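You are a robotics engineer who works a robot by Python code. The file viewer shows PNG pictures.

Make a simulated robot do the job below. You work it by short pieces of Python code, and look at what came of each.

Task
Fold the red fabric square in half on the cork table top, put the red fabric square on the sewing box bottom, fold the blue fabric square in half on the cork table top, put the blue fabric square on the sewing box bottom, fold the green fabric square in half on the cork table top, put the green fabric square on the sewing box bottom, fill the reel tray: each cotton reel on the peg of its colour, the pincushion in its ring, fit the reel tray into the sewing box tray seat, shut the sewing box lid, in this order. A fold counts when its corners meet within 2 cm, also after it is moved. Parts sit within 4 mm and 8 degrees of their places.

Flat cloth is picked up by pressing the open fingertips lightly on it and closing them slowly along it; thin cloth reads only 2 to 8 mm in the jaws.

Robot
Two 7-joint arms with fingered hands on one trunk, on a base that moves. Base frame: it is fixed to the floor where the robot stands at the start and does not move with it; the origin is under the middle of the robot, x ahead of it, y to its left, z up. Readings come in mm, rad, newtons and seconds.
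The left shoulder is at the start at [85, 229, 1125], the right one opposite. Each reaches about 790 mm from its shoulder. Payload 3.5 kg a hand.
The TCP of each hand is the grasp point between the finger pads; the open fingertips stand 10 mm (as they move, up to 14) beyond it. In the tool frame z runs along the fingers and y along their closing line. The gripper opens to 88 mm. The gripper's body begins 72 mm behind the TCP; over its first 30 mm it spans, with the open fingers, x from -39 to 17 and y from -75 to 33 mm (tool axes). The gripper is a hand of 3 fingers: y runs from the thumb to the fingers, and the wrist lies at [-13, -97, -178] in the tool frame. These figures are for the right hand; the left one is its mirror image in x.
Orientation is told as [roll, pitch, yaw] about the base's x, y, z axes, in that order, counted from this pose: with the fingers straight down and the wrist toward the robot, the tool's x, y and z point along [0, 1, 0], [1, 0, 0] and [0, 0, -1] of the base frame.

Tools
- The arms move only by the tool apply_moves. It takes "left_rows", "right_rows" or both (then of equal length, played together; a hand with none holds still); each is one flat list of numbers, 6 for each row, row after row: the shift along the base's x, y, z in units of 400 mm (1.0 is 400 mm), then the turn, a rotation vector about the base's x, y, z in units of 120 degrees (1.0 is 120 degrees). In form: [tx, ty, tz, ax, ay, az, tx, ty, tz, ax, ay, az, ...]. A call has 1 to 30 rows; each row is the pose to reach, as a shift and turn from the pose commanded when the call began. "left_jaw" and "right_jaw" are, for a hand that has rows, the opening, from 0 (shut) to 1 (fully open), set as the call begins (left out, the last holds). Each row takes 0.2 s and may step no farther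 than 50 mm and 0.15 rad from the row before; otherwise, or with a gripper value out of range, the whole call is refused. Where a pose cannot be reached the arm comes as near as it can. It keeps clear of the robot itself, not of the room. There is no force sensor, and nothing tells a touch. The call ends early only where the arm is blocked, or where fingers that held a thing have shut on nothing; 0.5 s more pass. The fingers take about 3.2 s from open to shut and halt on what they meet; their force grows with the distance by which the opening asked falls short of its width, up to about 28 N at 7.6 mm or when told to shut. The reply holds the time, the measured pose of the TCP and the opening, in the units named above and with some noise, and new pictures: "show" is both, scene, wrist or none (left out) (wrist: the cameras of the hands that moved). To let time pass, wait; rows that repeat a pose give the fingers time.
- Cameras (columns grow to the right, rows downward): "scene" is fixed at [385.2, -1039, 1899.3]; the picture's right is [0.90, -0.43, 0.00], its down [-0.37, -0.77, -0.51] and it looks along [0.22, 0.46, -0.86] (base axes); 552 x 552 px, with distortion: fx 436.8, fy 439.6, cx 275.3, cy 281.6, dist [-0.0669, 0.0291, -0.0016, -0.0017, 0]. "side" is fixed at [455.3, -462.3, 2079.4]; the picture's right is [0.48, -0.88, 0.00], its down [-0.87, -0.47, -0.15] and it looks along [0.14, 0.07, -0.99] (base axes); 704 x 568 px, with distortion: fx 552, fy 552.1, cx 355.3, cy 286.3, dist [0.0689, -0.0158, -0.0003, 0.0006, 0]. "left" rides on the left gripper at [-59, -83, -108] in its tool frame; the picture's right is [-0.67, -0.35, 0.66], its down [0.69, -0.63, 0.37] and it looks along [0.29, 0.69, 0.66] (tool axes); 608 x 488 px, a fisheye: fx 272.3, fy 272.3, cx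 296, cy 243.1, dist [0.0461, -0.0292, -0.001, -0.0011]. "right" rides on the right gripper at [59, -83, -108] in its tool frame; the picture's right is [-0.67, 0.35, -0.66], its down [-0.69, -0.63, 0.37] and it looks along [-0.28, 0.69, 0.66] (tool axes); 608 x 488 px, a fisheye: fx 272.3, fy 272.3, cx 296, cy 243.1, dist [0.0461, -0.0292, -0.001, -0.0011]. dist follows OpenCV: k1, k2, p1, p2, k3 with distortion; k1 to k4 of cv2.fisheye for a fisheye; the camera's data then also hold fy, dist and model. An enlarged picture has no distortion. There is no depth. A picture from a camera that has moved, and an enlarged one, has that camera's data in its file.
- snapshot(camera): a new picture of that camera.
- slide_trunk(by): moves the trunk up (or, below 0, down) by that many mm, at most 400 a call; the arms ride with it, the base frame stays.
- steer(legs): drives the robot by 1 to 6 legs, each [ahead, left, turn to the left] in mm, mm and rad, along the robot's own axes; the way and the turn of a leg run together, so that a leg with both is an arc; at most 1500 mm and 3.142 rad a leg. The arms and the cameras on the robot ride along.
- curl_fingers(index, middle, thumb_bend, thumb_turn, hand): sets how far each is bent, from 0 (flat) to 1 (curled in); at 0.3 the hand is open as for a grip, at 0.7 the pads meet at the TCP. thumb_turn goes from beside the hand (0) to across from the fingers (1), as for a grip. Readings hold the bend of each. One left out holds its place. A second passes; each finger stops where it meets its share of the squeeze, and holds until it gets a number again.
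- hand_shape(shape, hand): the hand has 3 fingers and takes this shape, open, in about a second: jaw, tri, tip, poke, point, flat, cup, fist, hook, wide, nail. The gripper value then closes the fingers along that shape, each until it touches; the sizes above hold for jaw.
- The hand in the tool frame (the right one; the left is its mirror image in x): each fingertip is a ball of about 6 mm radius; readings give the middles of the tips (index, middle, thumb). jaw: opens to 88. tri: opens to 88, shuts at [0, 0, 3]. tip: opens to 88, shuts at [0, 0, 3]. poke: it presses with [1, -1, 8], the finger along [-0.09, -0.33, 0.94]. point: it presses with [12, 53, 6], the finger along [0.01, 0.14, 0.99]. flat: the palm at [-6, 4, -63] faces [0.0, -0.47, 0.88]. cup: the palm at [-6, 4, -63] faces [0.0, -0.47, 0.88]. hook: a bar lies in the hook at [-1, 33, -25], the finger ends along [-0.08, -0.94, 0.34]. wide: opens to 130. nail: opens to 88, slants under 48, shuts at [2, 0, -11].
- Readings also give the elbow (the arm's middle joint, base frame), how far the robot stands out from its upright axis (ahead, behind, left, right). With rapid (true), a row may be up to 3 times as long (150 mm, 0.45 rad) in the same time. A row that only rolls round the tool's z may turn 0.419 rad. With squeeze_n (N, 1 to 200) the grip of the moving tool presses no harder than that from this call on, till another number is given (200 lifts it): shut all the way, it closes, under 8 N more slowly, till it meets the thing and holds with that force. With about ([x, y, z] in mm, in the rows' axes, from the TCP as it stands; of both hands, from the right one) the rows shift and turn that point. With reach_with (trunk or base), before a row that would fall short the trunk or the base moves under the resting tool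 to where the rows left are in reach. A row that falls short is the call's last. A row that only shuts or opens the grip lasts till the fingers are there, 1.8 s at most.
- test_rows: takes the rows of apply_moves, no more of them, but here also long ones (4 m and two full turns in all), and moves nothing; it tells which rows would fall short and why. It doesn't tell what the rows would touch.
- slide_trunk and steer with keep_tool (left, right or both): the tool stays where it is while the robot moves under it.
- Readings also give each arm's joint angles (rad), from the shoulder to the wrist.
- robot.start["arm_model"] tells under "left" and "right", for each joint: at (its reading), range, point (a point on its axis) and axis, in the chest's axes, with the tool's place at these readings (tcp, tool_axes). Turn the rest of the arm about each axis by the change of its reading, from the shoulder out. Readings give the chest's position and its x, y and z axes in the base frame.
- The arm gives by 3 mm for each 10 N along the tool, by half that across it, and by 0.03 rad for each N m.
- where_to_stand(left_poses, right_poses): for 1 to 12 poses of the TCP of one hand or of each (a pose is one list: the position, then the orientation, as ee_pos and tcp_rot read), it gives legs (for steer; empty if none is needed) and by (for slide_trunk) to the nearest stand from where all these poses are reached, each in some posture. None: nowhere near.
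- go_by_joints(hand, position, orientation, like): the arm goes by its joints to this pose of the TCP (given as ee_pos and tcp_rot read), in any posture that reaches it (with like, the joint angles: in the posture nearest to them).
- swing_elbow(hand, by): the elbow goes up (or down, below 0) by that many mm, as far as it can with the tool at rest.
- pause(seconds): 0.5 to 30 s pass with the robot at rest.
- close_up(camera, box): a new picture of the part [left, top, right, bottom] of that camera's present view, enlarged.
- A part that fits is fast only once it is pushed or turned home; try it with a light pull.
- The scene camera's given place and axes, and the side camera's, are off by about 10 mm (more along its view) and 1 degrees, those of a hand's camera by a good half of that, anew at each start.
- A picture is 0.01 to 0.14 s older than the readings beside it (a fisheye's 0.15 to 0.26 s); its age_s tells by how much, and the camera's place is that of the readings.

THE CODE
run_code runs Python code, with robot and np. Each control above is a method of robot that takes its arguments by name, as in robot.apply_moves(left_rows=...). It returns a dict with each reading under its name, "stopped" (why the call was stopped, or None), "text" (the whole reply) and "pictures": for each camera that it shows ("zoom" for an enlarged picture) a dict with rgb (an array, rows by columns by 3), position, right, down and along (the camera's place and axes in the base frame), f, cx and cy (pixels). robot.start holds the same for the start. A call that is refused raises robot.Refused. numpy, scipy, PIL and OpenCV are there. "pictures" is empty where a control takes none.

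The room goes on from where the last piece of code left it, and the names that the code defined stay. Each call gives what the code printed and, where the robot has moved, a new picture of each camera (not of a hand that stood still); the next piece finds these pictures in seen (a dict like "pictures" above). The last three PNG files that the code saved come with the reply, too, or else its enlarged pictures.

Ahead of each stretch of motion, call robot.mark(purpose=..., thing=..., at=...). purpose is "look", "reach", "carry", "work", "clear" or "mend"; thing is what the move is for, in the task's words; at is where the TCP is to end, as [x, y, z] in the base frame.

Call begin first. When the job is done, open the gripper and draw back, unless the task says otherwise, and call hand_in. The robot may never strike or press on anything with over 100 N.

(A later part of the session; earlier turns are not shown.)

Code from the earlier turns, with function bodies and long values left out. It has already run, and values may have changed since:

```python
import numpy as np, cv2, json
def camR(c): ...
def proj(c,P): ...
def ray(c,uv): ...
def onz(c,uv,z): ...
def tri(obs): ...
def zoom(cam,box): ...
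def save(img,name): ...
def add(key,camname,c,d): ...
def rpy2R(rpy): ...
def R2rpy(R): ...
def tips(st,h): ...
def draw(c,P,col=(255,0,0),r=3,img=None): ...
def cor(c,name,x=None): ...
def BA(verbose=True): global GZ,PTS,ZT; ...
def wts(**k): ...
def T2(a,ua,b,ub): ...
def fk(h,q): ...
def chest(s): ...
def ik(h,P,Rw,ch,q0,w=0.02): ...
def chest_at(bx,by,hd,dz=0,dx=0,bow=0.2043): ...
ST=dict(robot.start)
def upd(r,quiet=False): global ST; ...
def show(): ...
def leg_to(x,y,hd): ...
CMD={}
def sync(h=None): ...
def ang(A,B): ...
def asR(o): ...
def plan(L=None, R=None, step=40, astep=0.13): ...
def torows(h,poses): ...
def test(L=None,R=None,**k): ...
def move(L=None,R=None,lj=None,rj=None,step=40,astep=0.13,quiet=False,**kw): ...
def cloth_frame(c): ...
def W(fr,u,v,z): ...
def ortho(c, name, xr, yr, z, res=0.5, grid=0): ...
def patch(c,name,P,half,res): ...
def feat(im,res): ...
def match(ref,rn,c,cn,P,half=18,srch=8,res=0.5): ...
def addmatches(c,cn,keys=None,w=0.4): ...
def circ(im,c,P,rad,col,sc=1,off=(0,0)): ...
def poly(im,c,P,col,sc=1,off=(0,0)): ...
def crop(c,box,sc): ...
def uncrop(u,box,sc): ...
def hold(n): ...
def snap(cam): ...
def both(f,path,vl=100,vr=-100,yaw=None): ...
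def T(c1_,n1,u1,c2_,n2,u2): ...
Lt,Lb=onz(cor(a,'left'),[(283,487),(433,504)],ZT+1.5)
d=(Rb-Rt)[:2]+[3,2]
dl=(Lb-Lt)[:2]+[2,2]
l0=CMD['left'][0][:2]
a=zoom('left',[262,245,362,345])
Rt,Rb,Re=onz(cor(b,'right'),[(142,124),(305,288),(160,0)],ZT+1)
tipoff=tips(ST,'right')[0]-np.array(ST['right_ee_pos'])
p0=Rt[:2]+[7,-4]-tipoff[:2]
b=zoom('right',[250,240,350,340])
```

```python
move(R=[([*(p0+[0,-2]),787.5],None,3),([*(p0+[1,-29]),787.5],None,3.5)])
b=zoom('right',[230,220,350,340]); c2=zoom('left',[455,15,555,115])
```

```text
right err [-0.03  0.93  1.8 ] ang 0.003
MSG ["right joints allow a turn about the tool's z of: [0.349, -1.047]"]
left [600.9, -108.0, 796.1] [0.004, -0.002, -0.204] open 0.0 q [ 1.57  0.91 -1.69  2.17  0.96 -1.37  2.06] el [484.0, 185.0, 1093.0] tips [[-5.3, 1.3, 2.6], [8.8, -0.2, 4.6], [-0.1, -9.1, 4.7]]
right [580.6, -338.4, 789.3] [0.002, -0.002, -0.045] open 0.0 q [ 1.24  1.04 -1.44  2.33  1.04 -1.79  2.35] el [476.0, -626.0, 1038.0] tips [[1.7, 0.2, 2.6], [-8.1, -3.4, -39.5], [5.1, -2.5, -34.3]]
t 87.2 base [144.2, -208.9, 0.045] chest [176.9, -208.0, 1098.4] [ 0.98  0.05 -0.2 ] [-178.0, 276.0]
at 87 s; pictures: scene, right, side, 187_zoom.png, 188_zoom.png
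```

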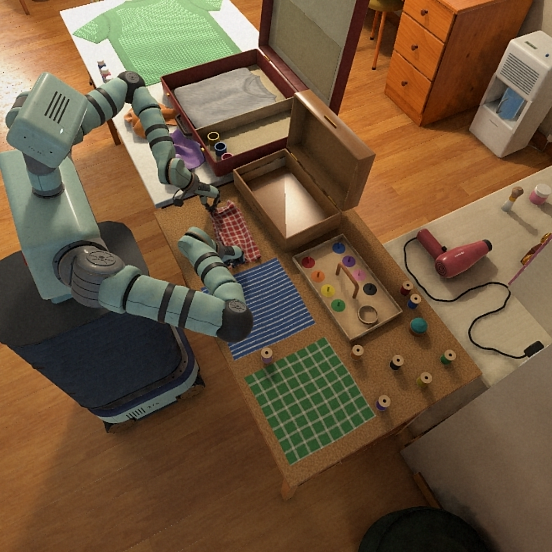

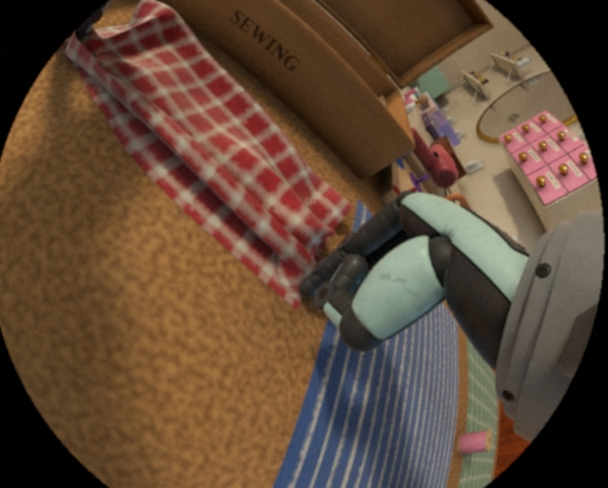

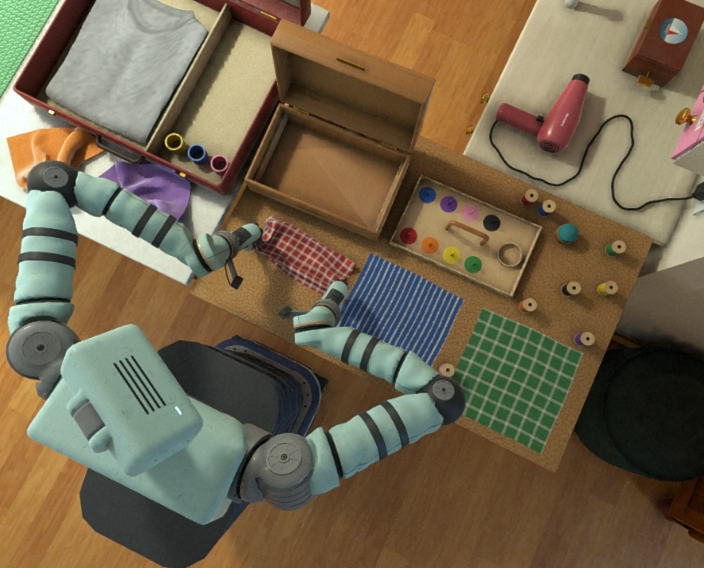

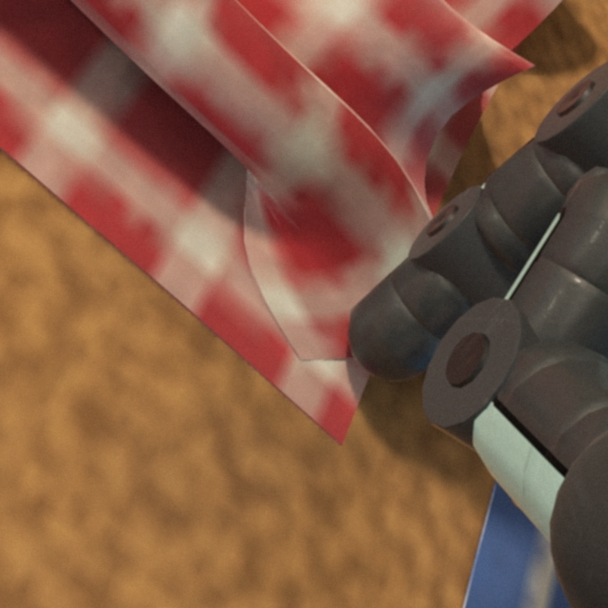

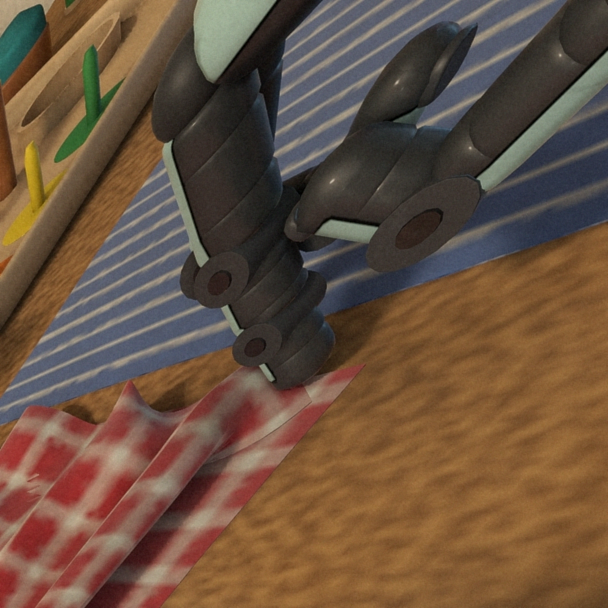

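```python
print(onz(cor(b,'right'),[(303,360),(342,444)],ZT+1))
move(R=[([*(p0+[-7,-31]),787.5],None,3)],quiet=True)
robot.mark(purpose='clear',thing='red fabric square',at=[595,-320,830])
pl=CMD['left'][0][:2]
move(L=[([*(pl+[2,0]),793],None,2),(None,None),(None,None),([*(pl+[3,0]),810],None,9),([*(pl+[6,-4]),835],[0,0,-0.09],13)],R=[([*(p0+[-7,-31]),795],None,4),([*(p0+[-6,-30]),805],None,10),([*(p0+[-4,-28]),815],None,11),([585,-330,828],None,15),([590,-322,835],[0,0,-0.09],13)],lj=0.3,quiet=True)
r=upd(robot.hand_shape(shape='jaw',hand='right'))
a=zoom('left',[280,245,400,365]); b=zoom('right',[230,240,350,360]); c=zoom('side',[200,195,360,345])
```

```text
[[ 573.71 -329.8   780.17]
 [ 568.18 -339.01  780.17]]
right err [1.97 1.43 2.5 ] ang 0.006
MSG ["right joints allow a turn about the tool's z of: [0.349, -1.222]"]
left err [ 0.04 -0.17 -0.1 ] ang 0.004
right err [ 0.5 -0.2  0.1] ang 0.005
MSG ["left joints allow a turn about the tool's z of: [0.873, -0.698]", "right joints allow a turn about the tool's z of: [0.349, -5.76]"]
left [607.0, -111.4, 834.7] [0.002, 0.0, -0.093] open 25.5 q [ 1.67  0.91 -1.66  2.19  1.14 -1.48  2.18] el [488.9, 176.0, 1122.0] tips [[-4.6, 18.6, 2.8], [10.3, 18.7, 3.9], [0.3, -20.2, 2.7]]
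right [590.4, -322.2, 834.7] [0.0, 0.004, -0.089] open 80.2 q [ 1.36  1.01 -1.38  2.34  1.28 -1.92  2.44] el [494.0, -609.0, 1063.0] tips [[5.0, 47.6, 3.0], [-9.1, 44.9, 3.8], [-0.5, -46.8, 1.8]]
t 91.9 base [144.2, -208.9, 0.045] chest [177.5, -208.2, 1099.1] [ 0.98  0.05 -0.2 ] [-178.0, 276.0]
at 93 s; pictures: scene, right, left, side, 193_zoom.png, 194_zoom.png, 195_zoom.png
```

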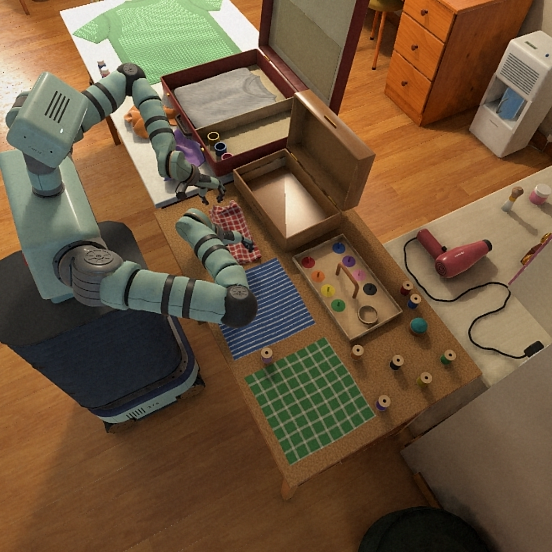

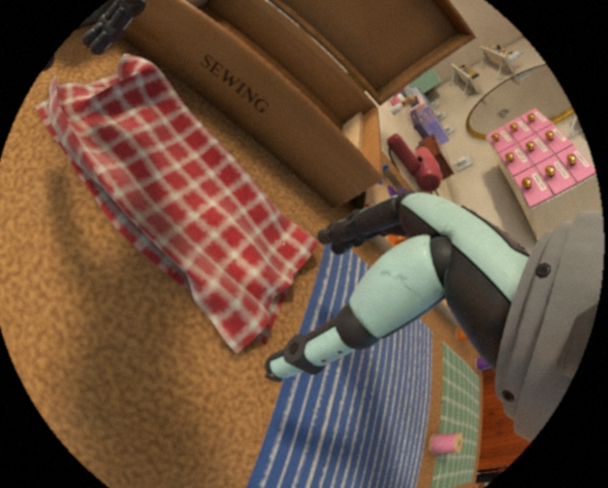

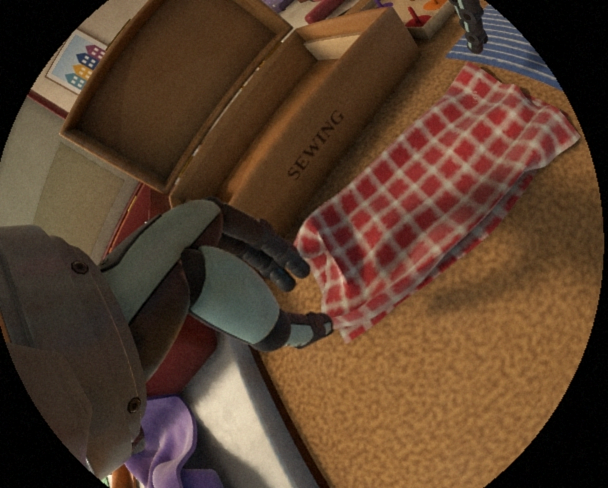

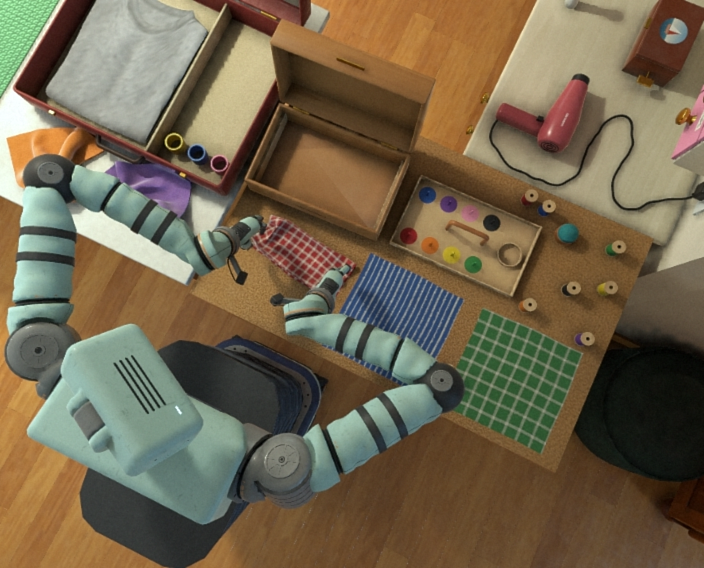

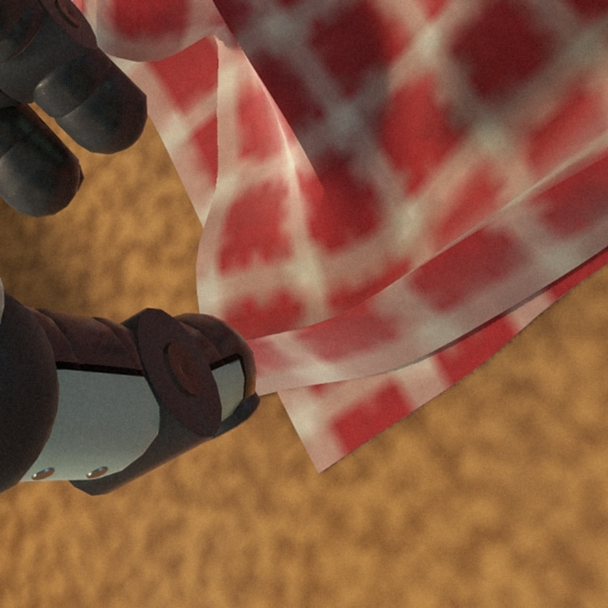

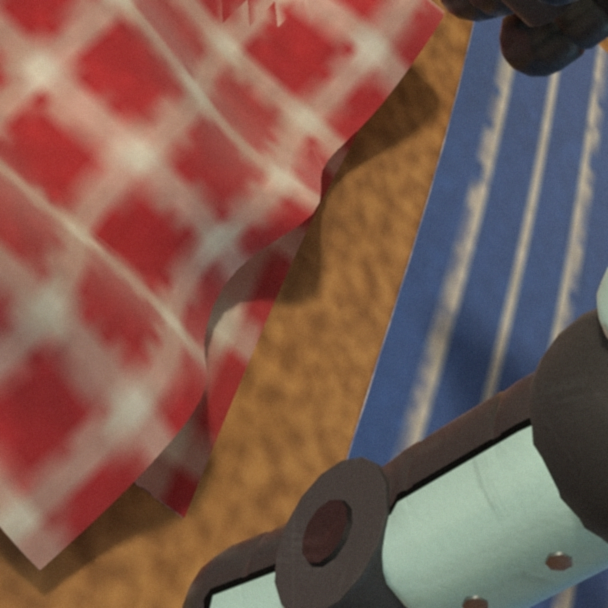

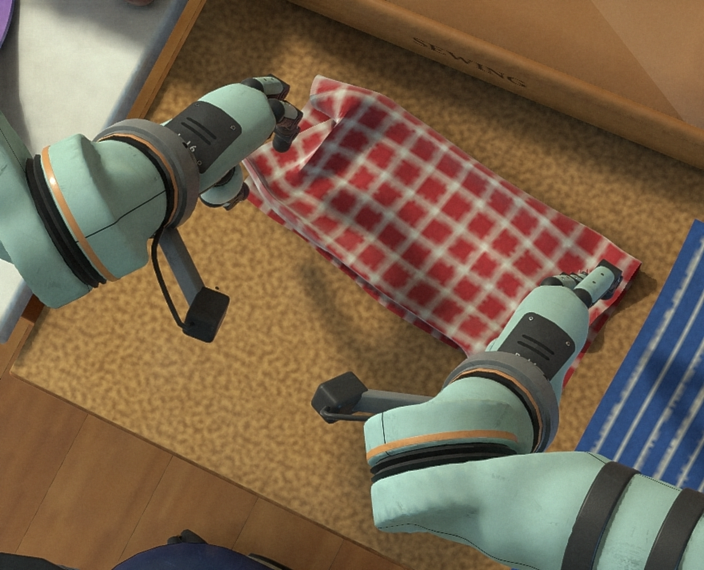

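```python
c1=zoom('right',[20,60,100,140]); c2=zoom('left',[520,80,600,160])
save(np.hstack([c1['rgb'],c2['rgb']]),'a0.png')
print(onz(cor(b,'right'),[(41,571),(186,517)],ZT+1), onz(cor(a,'left'),[(321,472)],ZT+1))
s=zoom('scene',[190,185,280,275])
xr=(520,730);yr=(-370,-60)
save(ortho(s,'scene',xr,yr,ZT+2,0.35,25),'a1.png')
```

```text
[[ 552.28 -320.08  780.17]
 [ 568.57 -337.44  780.17]] [590.67 -94.11 780.17]
at 96 s; pictures: a0.png, a1.png
```

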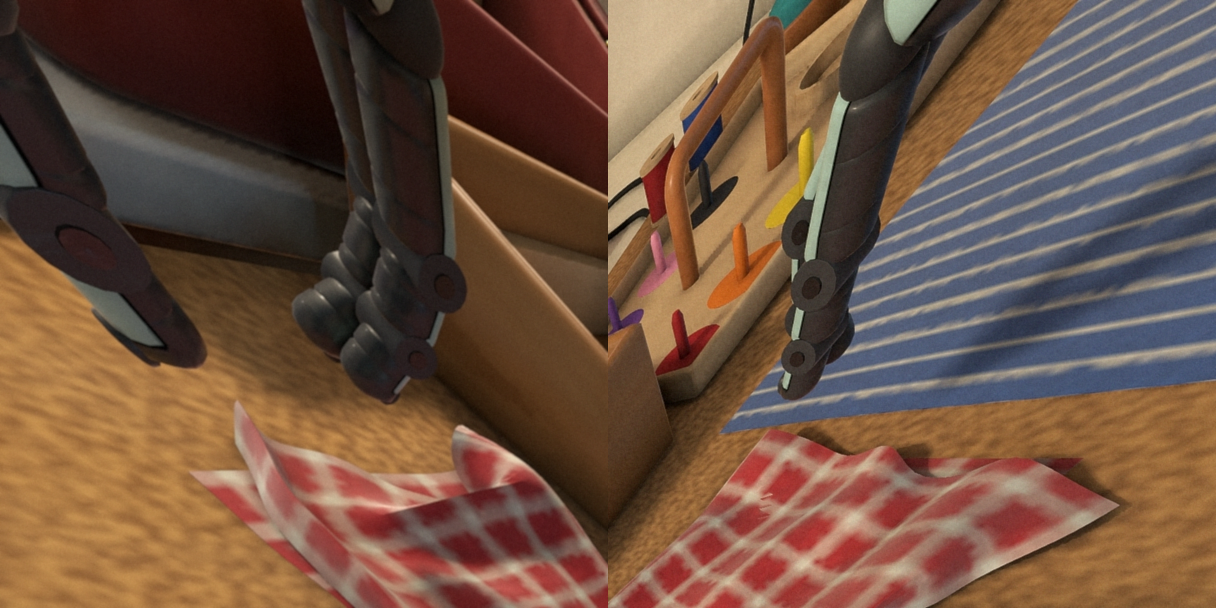

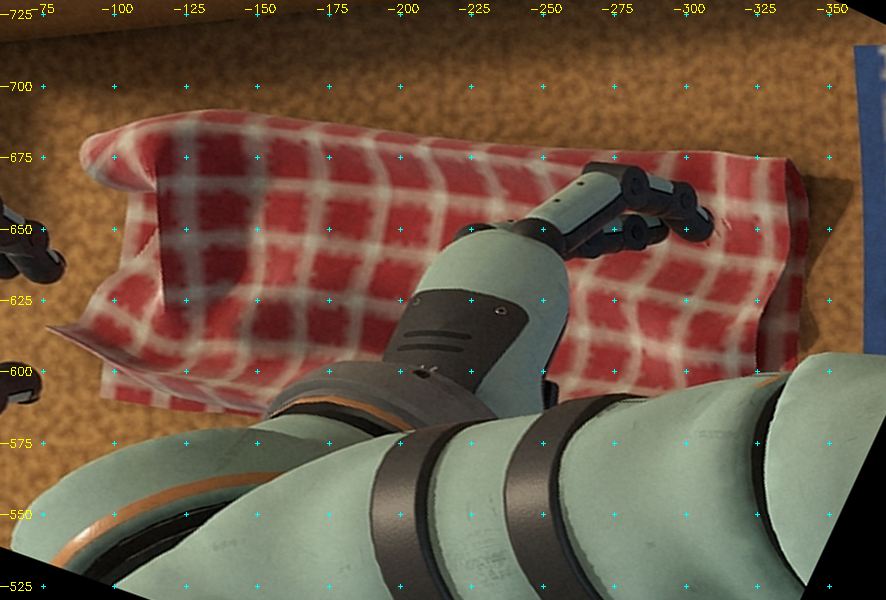

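```python
Rt,e1=T(b,'right',(41,571),c2,'left',(512,505)); Rb,e2=T(b,'right',(186,517),c2,'left',(473,460))
print(Rt,e1,Rb,e2,np.linalg.norm(Rt-Rb))
Lb,e=T(a,'left',(321,472),c1,'right',(190,471)); print(Lb,e)
for z in (780,783,786,789): print(onz(cor(c1,'right'),(234,440),z))
print(T(s,'scene',proj(cor(s,'scene'),[615.5,-76.5,ZT+2])[0],c1,'right',(237,401)))
```

```text
[ 552.14 -320.    780.25] [0.11 0.11] [ 570.22 -340.1   775.32] [0.34 0.34] 27.47965209367623
[591.73 -93.72 779.13] [0.56 0.56]
[610.86 -85.64 780.  ]
[608.82 -88.6  783.  ]
[606.79 -91.56 786.  ]
[604.75 -94.52 789.  ]
(array([612.4 , -89.02, 795.68]), array([0.03, 0.03]))
at 96 s; pictures: none, as the robot has not moved
```

```python
robot.mark(purpose='mend',thing='red fabric square',at=[606,-101,794])
pr=np.array([574.,-309.])
move(L=[([606,-101,812],[0,0,-0.25],6),([606,-101,800],None,4),([606,-101,794],None,2)],R=[([*pr,812],[0,0,-0.05],6),([*pr,803],None,4),([*pr,799],None,1)],rj=0.2,quiet=True)
move(L=hold(6),R=[([*pr,789.3],None,2),(None,None)]+hold(4),lj=0.0,quiet=False)
move(L=[([603,-102,797],None,3),([586,-107,796],None,3.5)],R=[([*(pr+[2,-2]),789.3],None,3),([*(pr+[17,-17]),789.3],None,3.5)])
a=zoom('left',[262,245,362,345]); b=zoom('right',[250,240,350,340]); c1=zoom('right',[45,5,135,95]); c2=zoom('left',[470,15,570,115])
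save(np.hstack([a['rgb'],c1['rgb']]),'a0.png'); save(np.hstack([b['rgb'],c2['rgb']]),'a1.png')
```

```text
left err [ 0.4 -0.1  0.1] ang 0.003
right err [ 0.5 -0.4 -0.5] ang 0.004
MSG ["left joints allow a turn about the tool's z of: [0.873, -0.698]", "right joints allow a turn about the tool's z of: [0.349, -1.222]"]
left err [ 0.  -0.1  0.5] ang 0.003
right err [ 0.3 -0.4  1.1] ang 0.006
MSG ["left joints allow a turn about the tool's z of: [0.873, -0.698]", "right joints allow a turn about the tool's z of: [0.349, -1.222]"]
left [606.0, -101.1, 794.5] [0.002, -0.002, -0.249] open 0.0 q [ 1.55  0.94 -1.68  2.15  0.93 -1.29  1.97] el [478.0, 194.0, 1093.0] tips [[-7.0, 3.8, 4.2], [10.4, 2.2, 5.4], [0.6, -4.6, 3.9]]
right [574.3, -309.4, 790.4] [-0.002, -0.004, -0.054] open 18.8 q [ 1.29  0.93 -1.46  2.31  1.12 -1.91  2.46] el [495.0, -597.0, 1030.0] tips [[4.8, 14.1, 2.8], [-9.3, 14.9, 2.5], [0.0, -14.4, 1.1]]
t 100.8 base [144.2, -208.9, 0.045] chest [177.0, -208.0, 1098.5] [ 0.98  0.05 -0.2 ] [-178.0, 276.0]
left err [ 0.1 -0.3 -0.4] ang 0.002
right err [0.4 0.  0.8] ang 0.003
MSG ["left joints allow a turn about the tool's z of: [1.047, -0.698]", "right joints allow a turn about the tool's z of: [0.349, -1.047]"]
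left [586.1, -107.3, 795.6] [0.0, -0.002, -0.249] open 0.0 q [ 1.54  0.93 -1.68  2.22  0.94 -1.37  2.04] el [479.0, 192.0, 1089.0] tips [[-7.0, 3.8, 4.2], [10.7, 0.7, 4.8], [0.6, -4.6, 3.9]]
right [591.4, -326.0, 790.1] [-0.002, 0.0, -0.052] open 13.7 q [ 1.28  0.99 -1.44  2.28  1.08 -1.8   2.36] el [486.0, -613.0, 1038.1] tips [[4.8, 10.6, 3.1], [-9.1, 12.5, 2.7], [-0.2, -11.6, 1.8]]
t 103.0 base [144.2, -208.9, 0.045] chest [177.1, -207.9, 1098.5] [ 0.98  0.05 -0.2 ] [-178.0, 276.0]
at 103 s; pictures: scene, right, left, side, a0.png, a1.png
```

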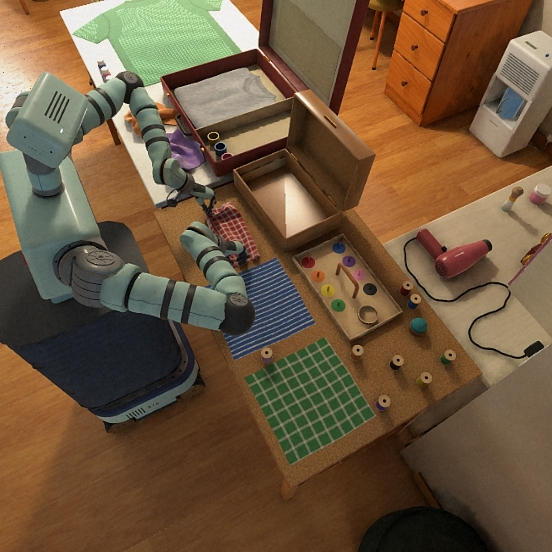

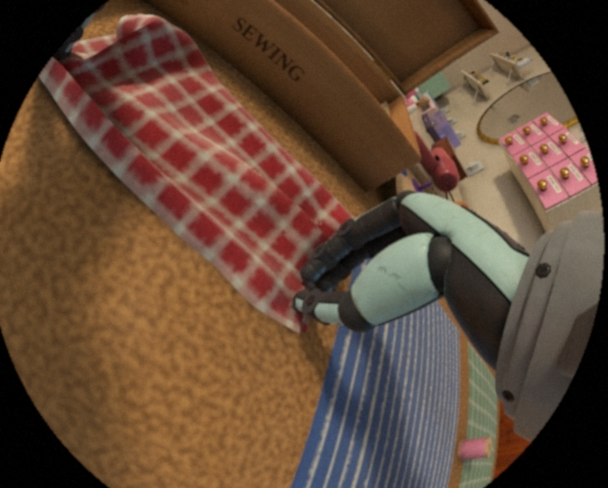

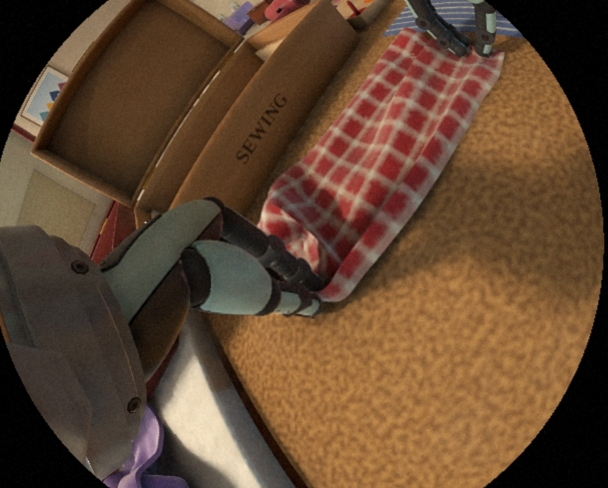

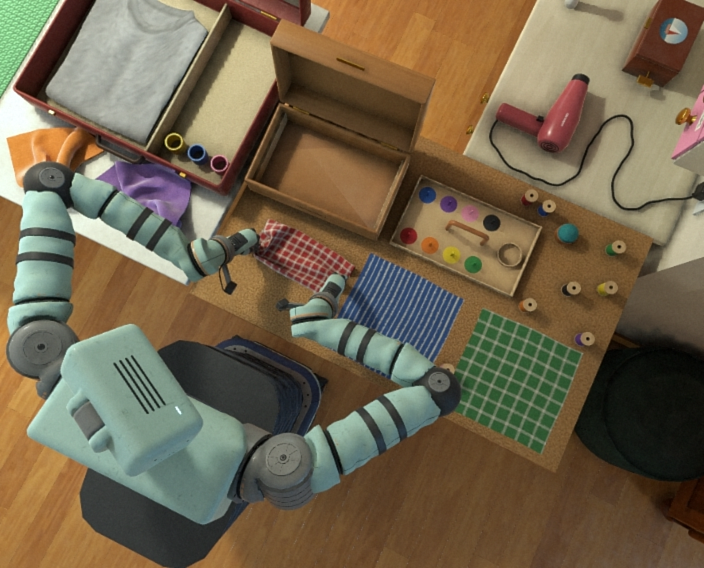

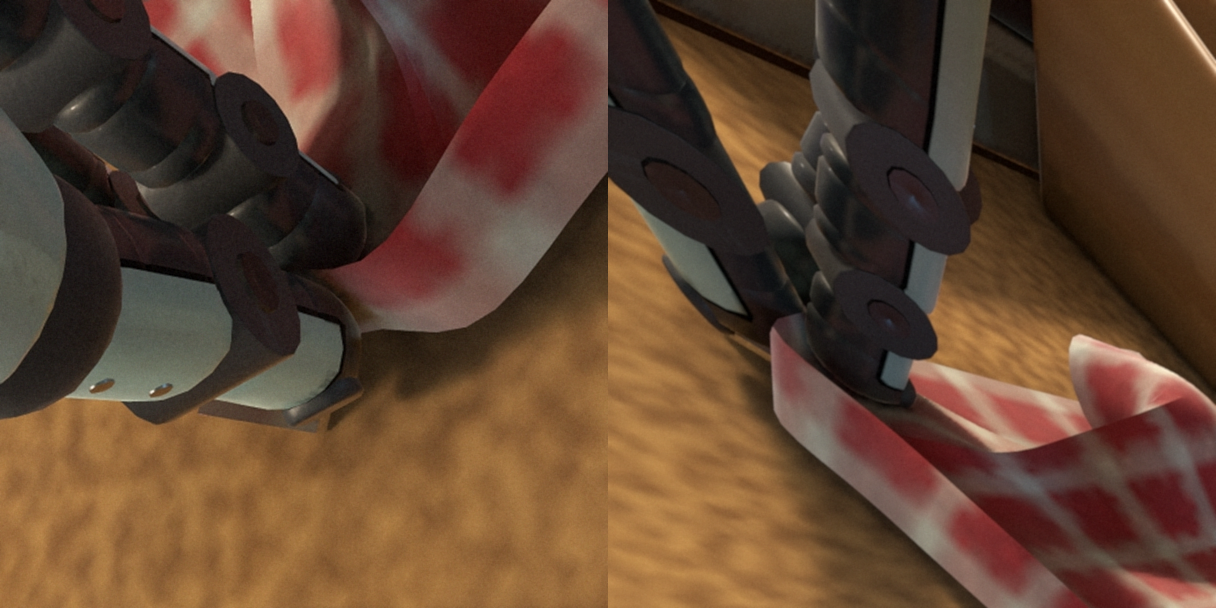

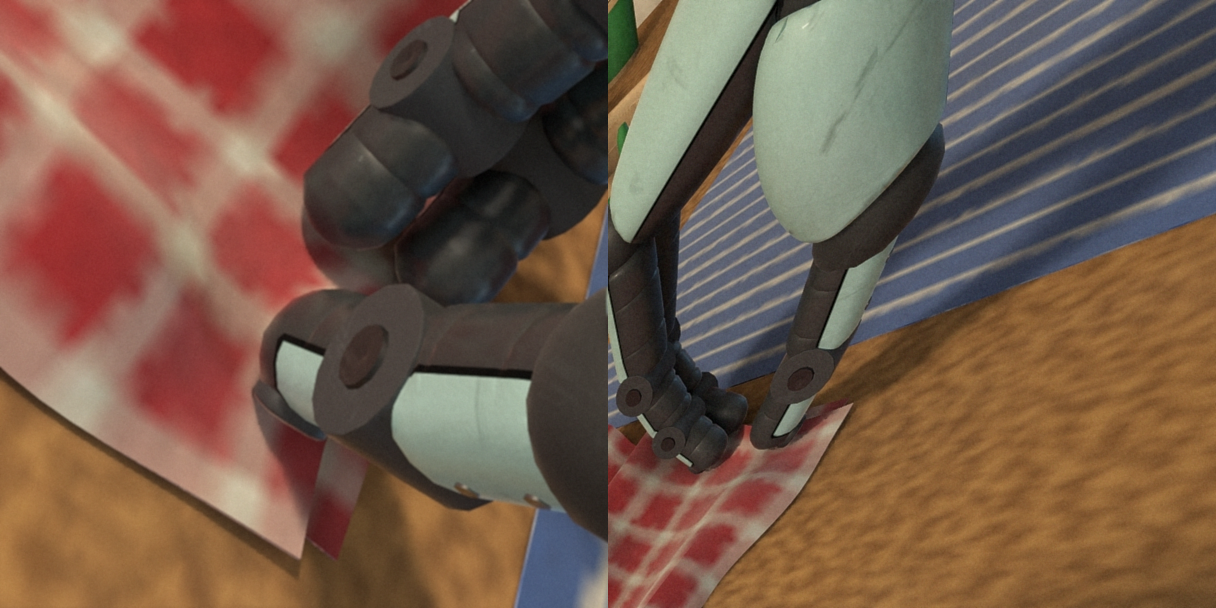

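```python
print(onz(cor(a,'left'),[(320,431)],ZT+1))
robot.mark(purpose='clear',thing='red fabric square',at=[584,-107,830])
move(L=[([584,-106.5,795.5],None,0.7),([583,-106,808],None,5),([590,-112,835],[0,0,-0.09],14)],R=[([591,-326,797],None,3),([591,-326,810],None,5),([585,-320,835],[0,0,-0.09],14)],lj=0.2)
a=zoom('left',[290,265,390,365]); b=zoom('right',[210,270,310,370]); c1=zoom('right',[10,60,100,150]); c2=zoom('left',[490,70,590,170])
save(np.hstack([a['rgb'],c1['rgb']]),'a0.png'); save(np.hstack([b['rgb'],c2['rgb']]),'a1.png')
```

```text
[580.13 -96.99 780.17]
left err [-0.4  0.1 -0.1] ang 0.003
right err [ 0.  -0.1  0. ] ang 0.005
MSG ["left joints allow a turn about the tool's z of: [0.873, -0.524]", "right joints allow a turn about the tool's z of: [0.349, -5.76]"]
left [589.6, -111.9, 834.9] [-0.002, 0.002, -0.092] open 16.7 q [ 1.65  0.91 -1.65  2.25  1.14 -1.54  2.24] el [488.0, 178.0, 1118.0] tips [[-4.8, 14.5, 3.7], [9.2, 14.5, 2.8], [-0.4, -15.7, 3.7]]
right [585.0, -320.1, 835.0] [-0.002, 0.002, -0.086] open 16.7 q [ 1.38  1.   -1.4   2.35  1.28 -1.94  2.46] el [495.0, -607.0, 1065.0] tips [[5.2, 14.9, 2.5], [-8.9, 14.5, 2.6], [-0.3, -15.1, 2.8]]
t 105.5 base [144.2, -208.9, 0.045] chest [177.3, -208.2, 1099.1] [ 0.98  0.05 -0.2 ] [-178.0, 276.0]
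at 105 s; pictures: scene, right, left, side, a0.png, a1.png
```

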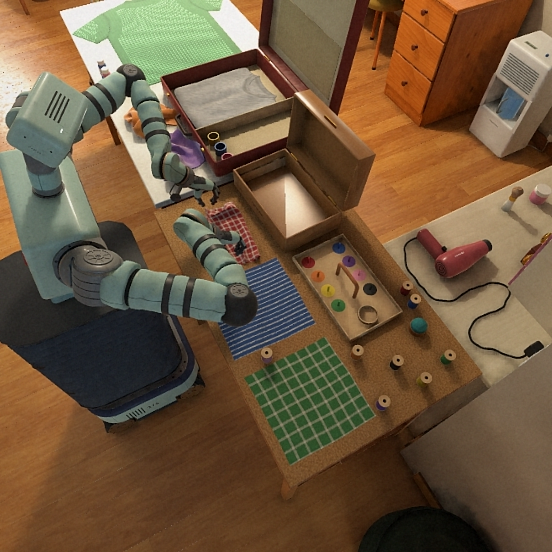

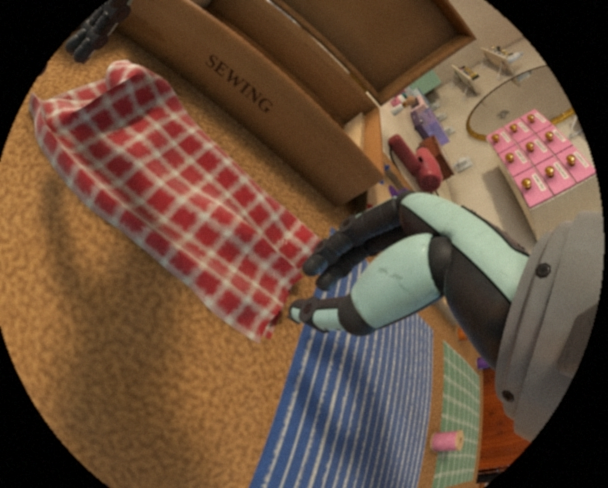

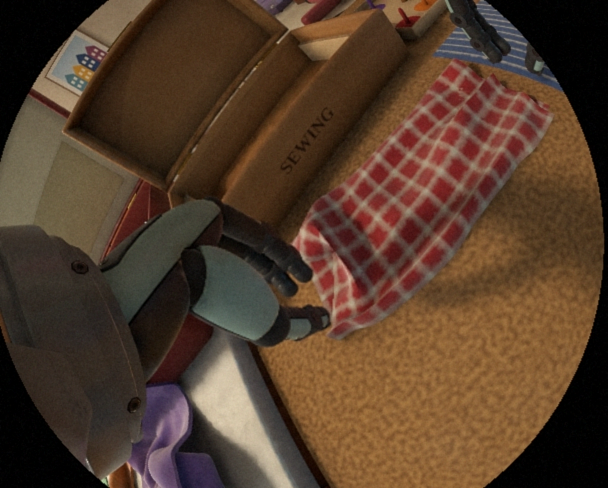

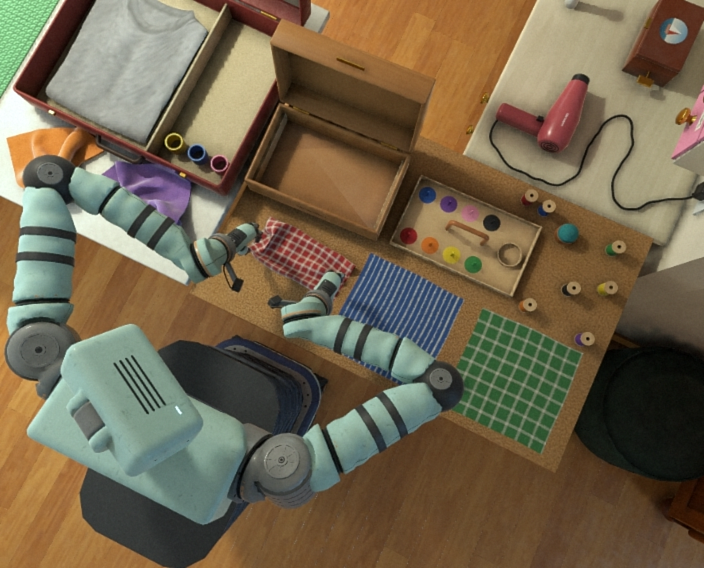

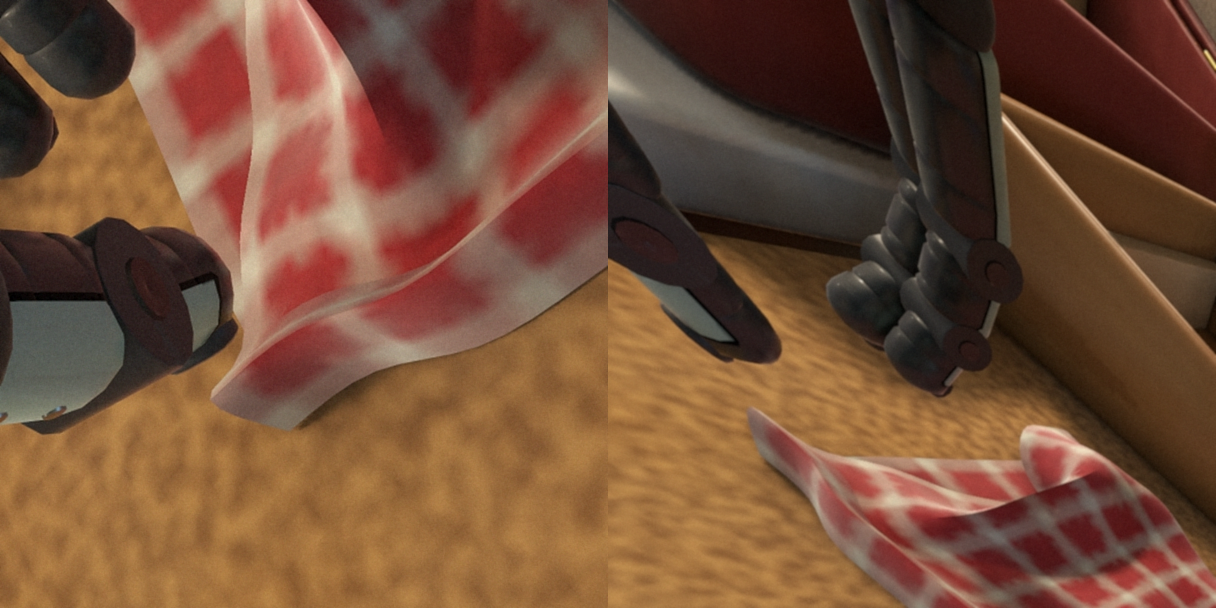

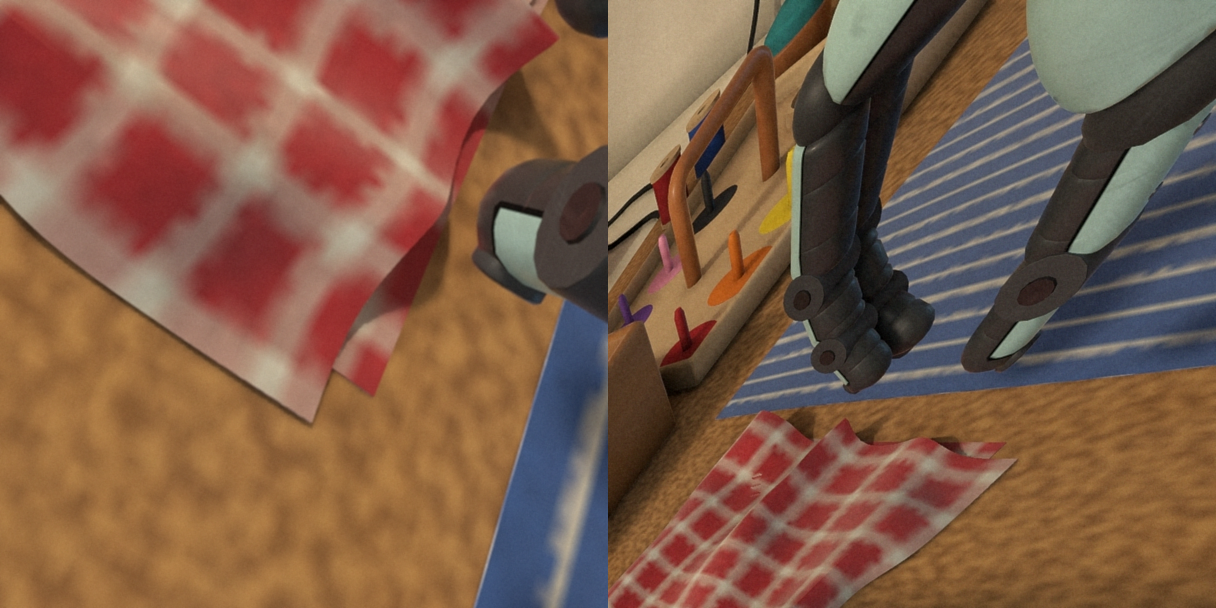

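```python
print(onz(cor(a,'left'),[(294,429),(400,362),(520,325)],ZT+1)); print(onz(cor(b,'right'),[(312,423),(375,396),(150,320)],ZT+1))
fl=(np.array([598.,-112.]),-0.12); frr=(np.array([578.5,-318.]),-0.05)
robot.mark(purpose='reach',thing='red fabric square',at=[598,-112,789])
def two(fl,frr,path):
    return dict(L=[(W(fl,u,0,z),[0,p,fl[1]],s) for u,z,p,s in path],R=[(W(frr,u,0,z),[0,p,frr[1]],s) for u,z,p,s in path])
move(**two(fl,frr,[(0,808,-.03,8),(0,796,-.03,6),(0,789,-.03,3.5)]),lj=0.43,rj=0.43)
a=zoom('left',[262,235,382,355]); b=zoom('right',[240,230,360,350]); c1=zoom('right',[45,0,135,90]); c2=zoom('left',[470,5,570,105])
save(np.hstack([a['rgb'],c1['rgb']]),'a0.png'); save(np.hstack([b['rgb'],c2['rgb']]),'a1.png')
```

```text
[[ 578.74  -92.43  780.17]
 [ 575.53 -109.26  780.17]
 [ 568.8  -124.04  780.17]]
[[ 561.24 -330.55  780.17]
 [ 568.58 -337.6   780.17]
 [ 560.78 -305.41  780.17]]
left err [-0.2 -0.4  1.7] ang 0.005
right err [-0.2  0.   1.6] ang 0.005
MSG ["left joints allow a turn about the tool's z of: [3.665, -0.524]", "right joints allow a turn about the tool's z of: [0.349, -1.222]"]
left [597.8, -112.4, 790.7] [-0.005, -0.03, -0.12] open 36.9 q [ 1.53  0.87 -1.68  2.17  0.95 -1.48  2.21] el [487.0, 177.0, 1080.0] tips [[-5.4, 25.9, 2.5], [10.0, 24.8, 3.2], [0.3, -27.0, 3.2]]
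right [578.3, -318.0, 790.6] [0.003, -0.028, -0.054] open 36.3 q [ 1.28  0.96 -1.47  2.31  1.06 -1.88  2.45] el [490.0, -605.0, 1033.0] tips [[5.4, 23.5, 3.0], [-8.6, 24.3, 2.8], [-0.2, -25.3, 3.3]]
t 107.3 base [144.2, -208.9, 0.045] chest [176.2, -208.2, 1099.4] [ 0.98  0.05 -0.2 ] [-178.0, 276.0]
at 107 s; pictures: scene, right, left, side, a0.png, a1.png
```

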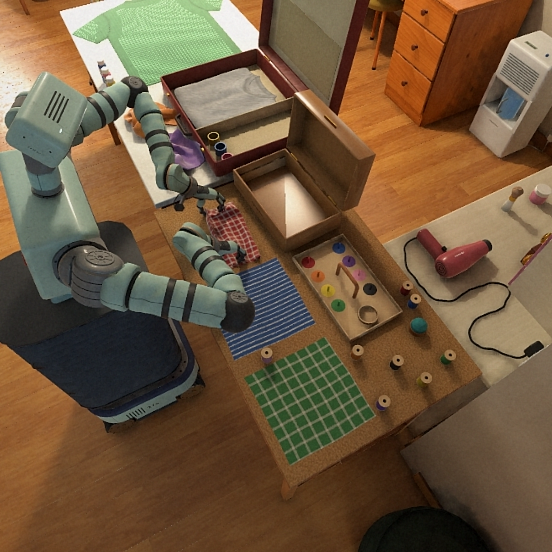

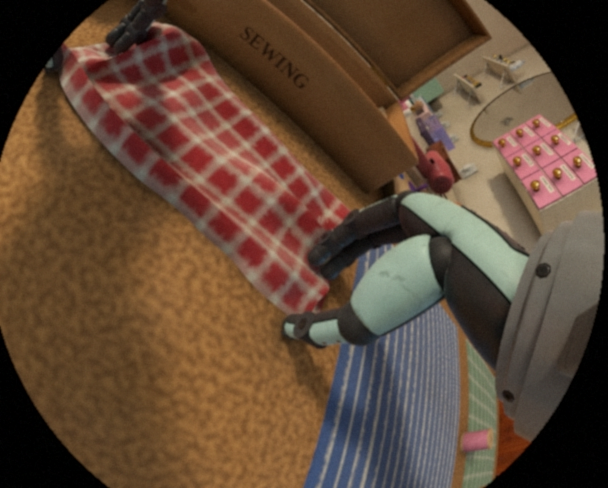

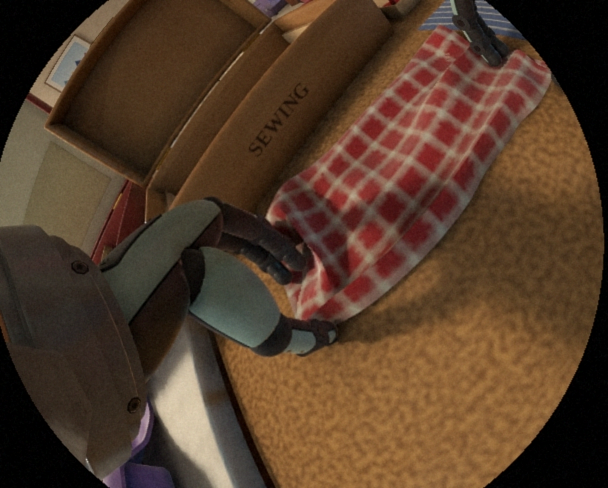

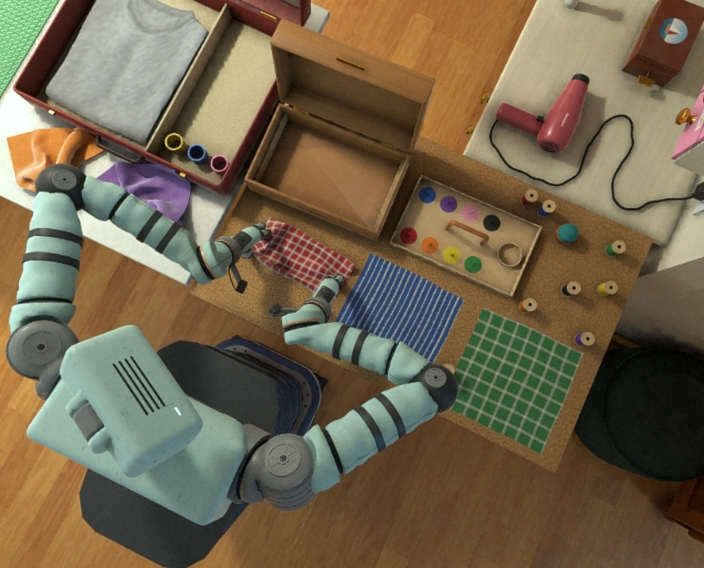

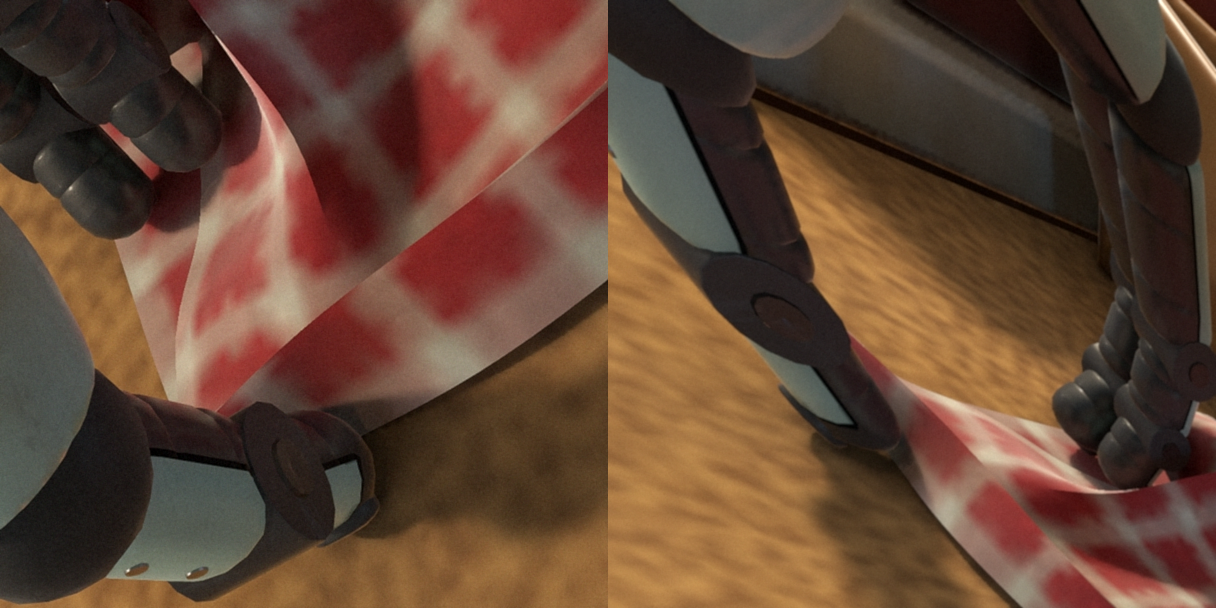

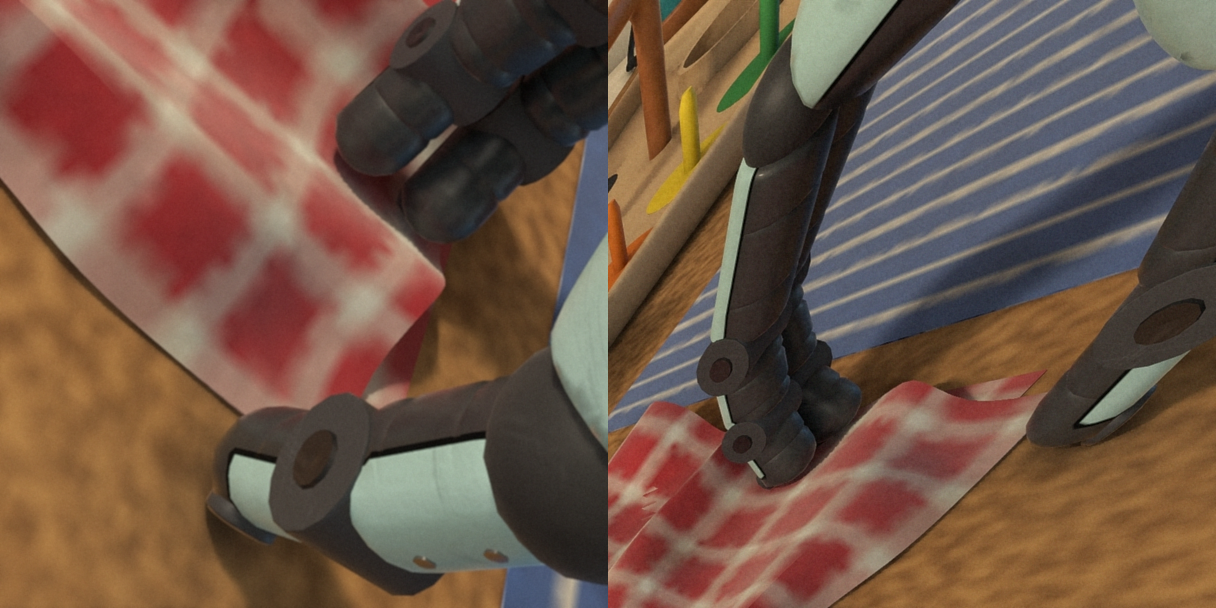

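```python
robot.mark(purpose='carry',thing='red fabric square',at=[775,-85,800])
move(**two(fl,frr,[(14,789.3,-.03,2.4),(14,789.5,-.03,2),(14,789.5,-.03,2),(14,790,-.03,2),(14,790,-.03,2)]),lj=0.0,rj=0.0,squeeze_n=7)
a=zoom('left',[262,235,382,355]); b=zoom('right',[240,230,360,350]); c1=zoom('right',[45,0,135,90]); c2=zoom('left',[470,5,570,105])
save(np.hstack([a['rgb'],c1['rgb']]),'a0.png'); save(np.hstack([b['rgb'],c2['rgb']]),'a1.png')
```

```text
left err [-0.8  -0.32  1.2 ] ang 0.005
right err [-0.88  0.7   1.6 ] ang 0.003
MSG ["left joints allow a turn about the tool's z of: [1.222, -0.698]", "right joints allow a turn about the tool's z of: [0.349, -1.222]"]
left [611.1, -114.0, 791.2] [-0.005, -0.028, -0.12] open 0.0 q [ 1.56  0.86 -1.69  2.12  0.96 -1.44  2.17] el [490.0, 173.0, 1085.0] tips [[-5.8, -0.5, 3.5], [8.9, -0.3, 4.2], [0.5, -12.7, 4.6]]
right [591.6, -318.0, 791.6] [0.002, -0.03, -0.052] open 0.0 q [ 1.29  0.96 -1.46  2.28  1.06 -1.84  2.4 ] el [491.0, -605.0, 1035.0] tips [[5.3, 0.5, 1.3], [-9.9, -1.9, 3.2], [-0.2, -12.6, 3.6]]
t 109.8 base [144.2, -208.9, 0.045] chest [176.1, -207.9, 1097.7] [ 0.98  0.05 -0.2 ] [-178.0, 276.0]
at 110 s; pictures: scene, right, left, side, a0.png, a1.png
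```

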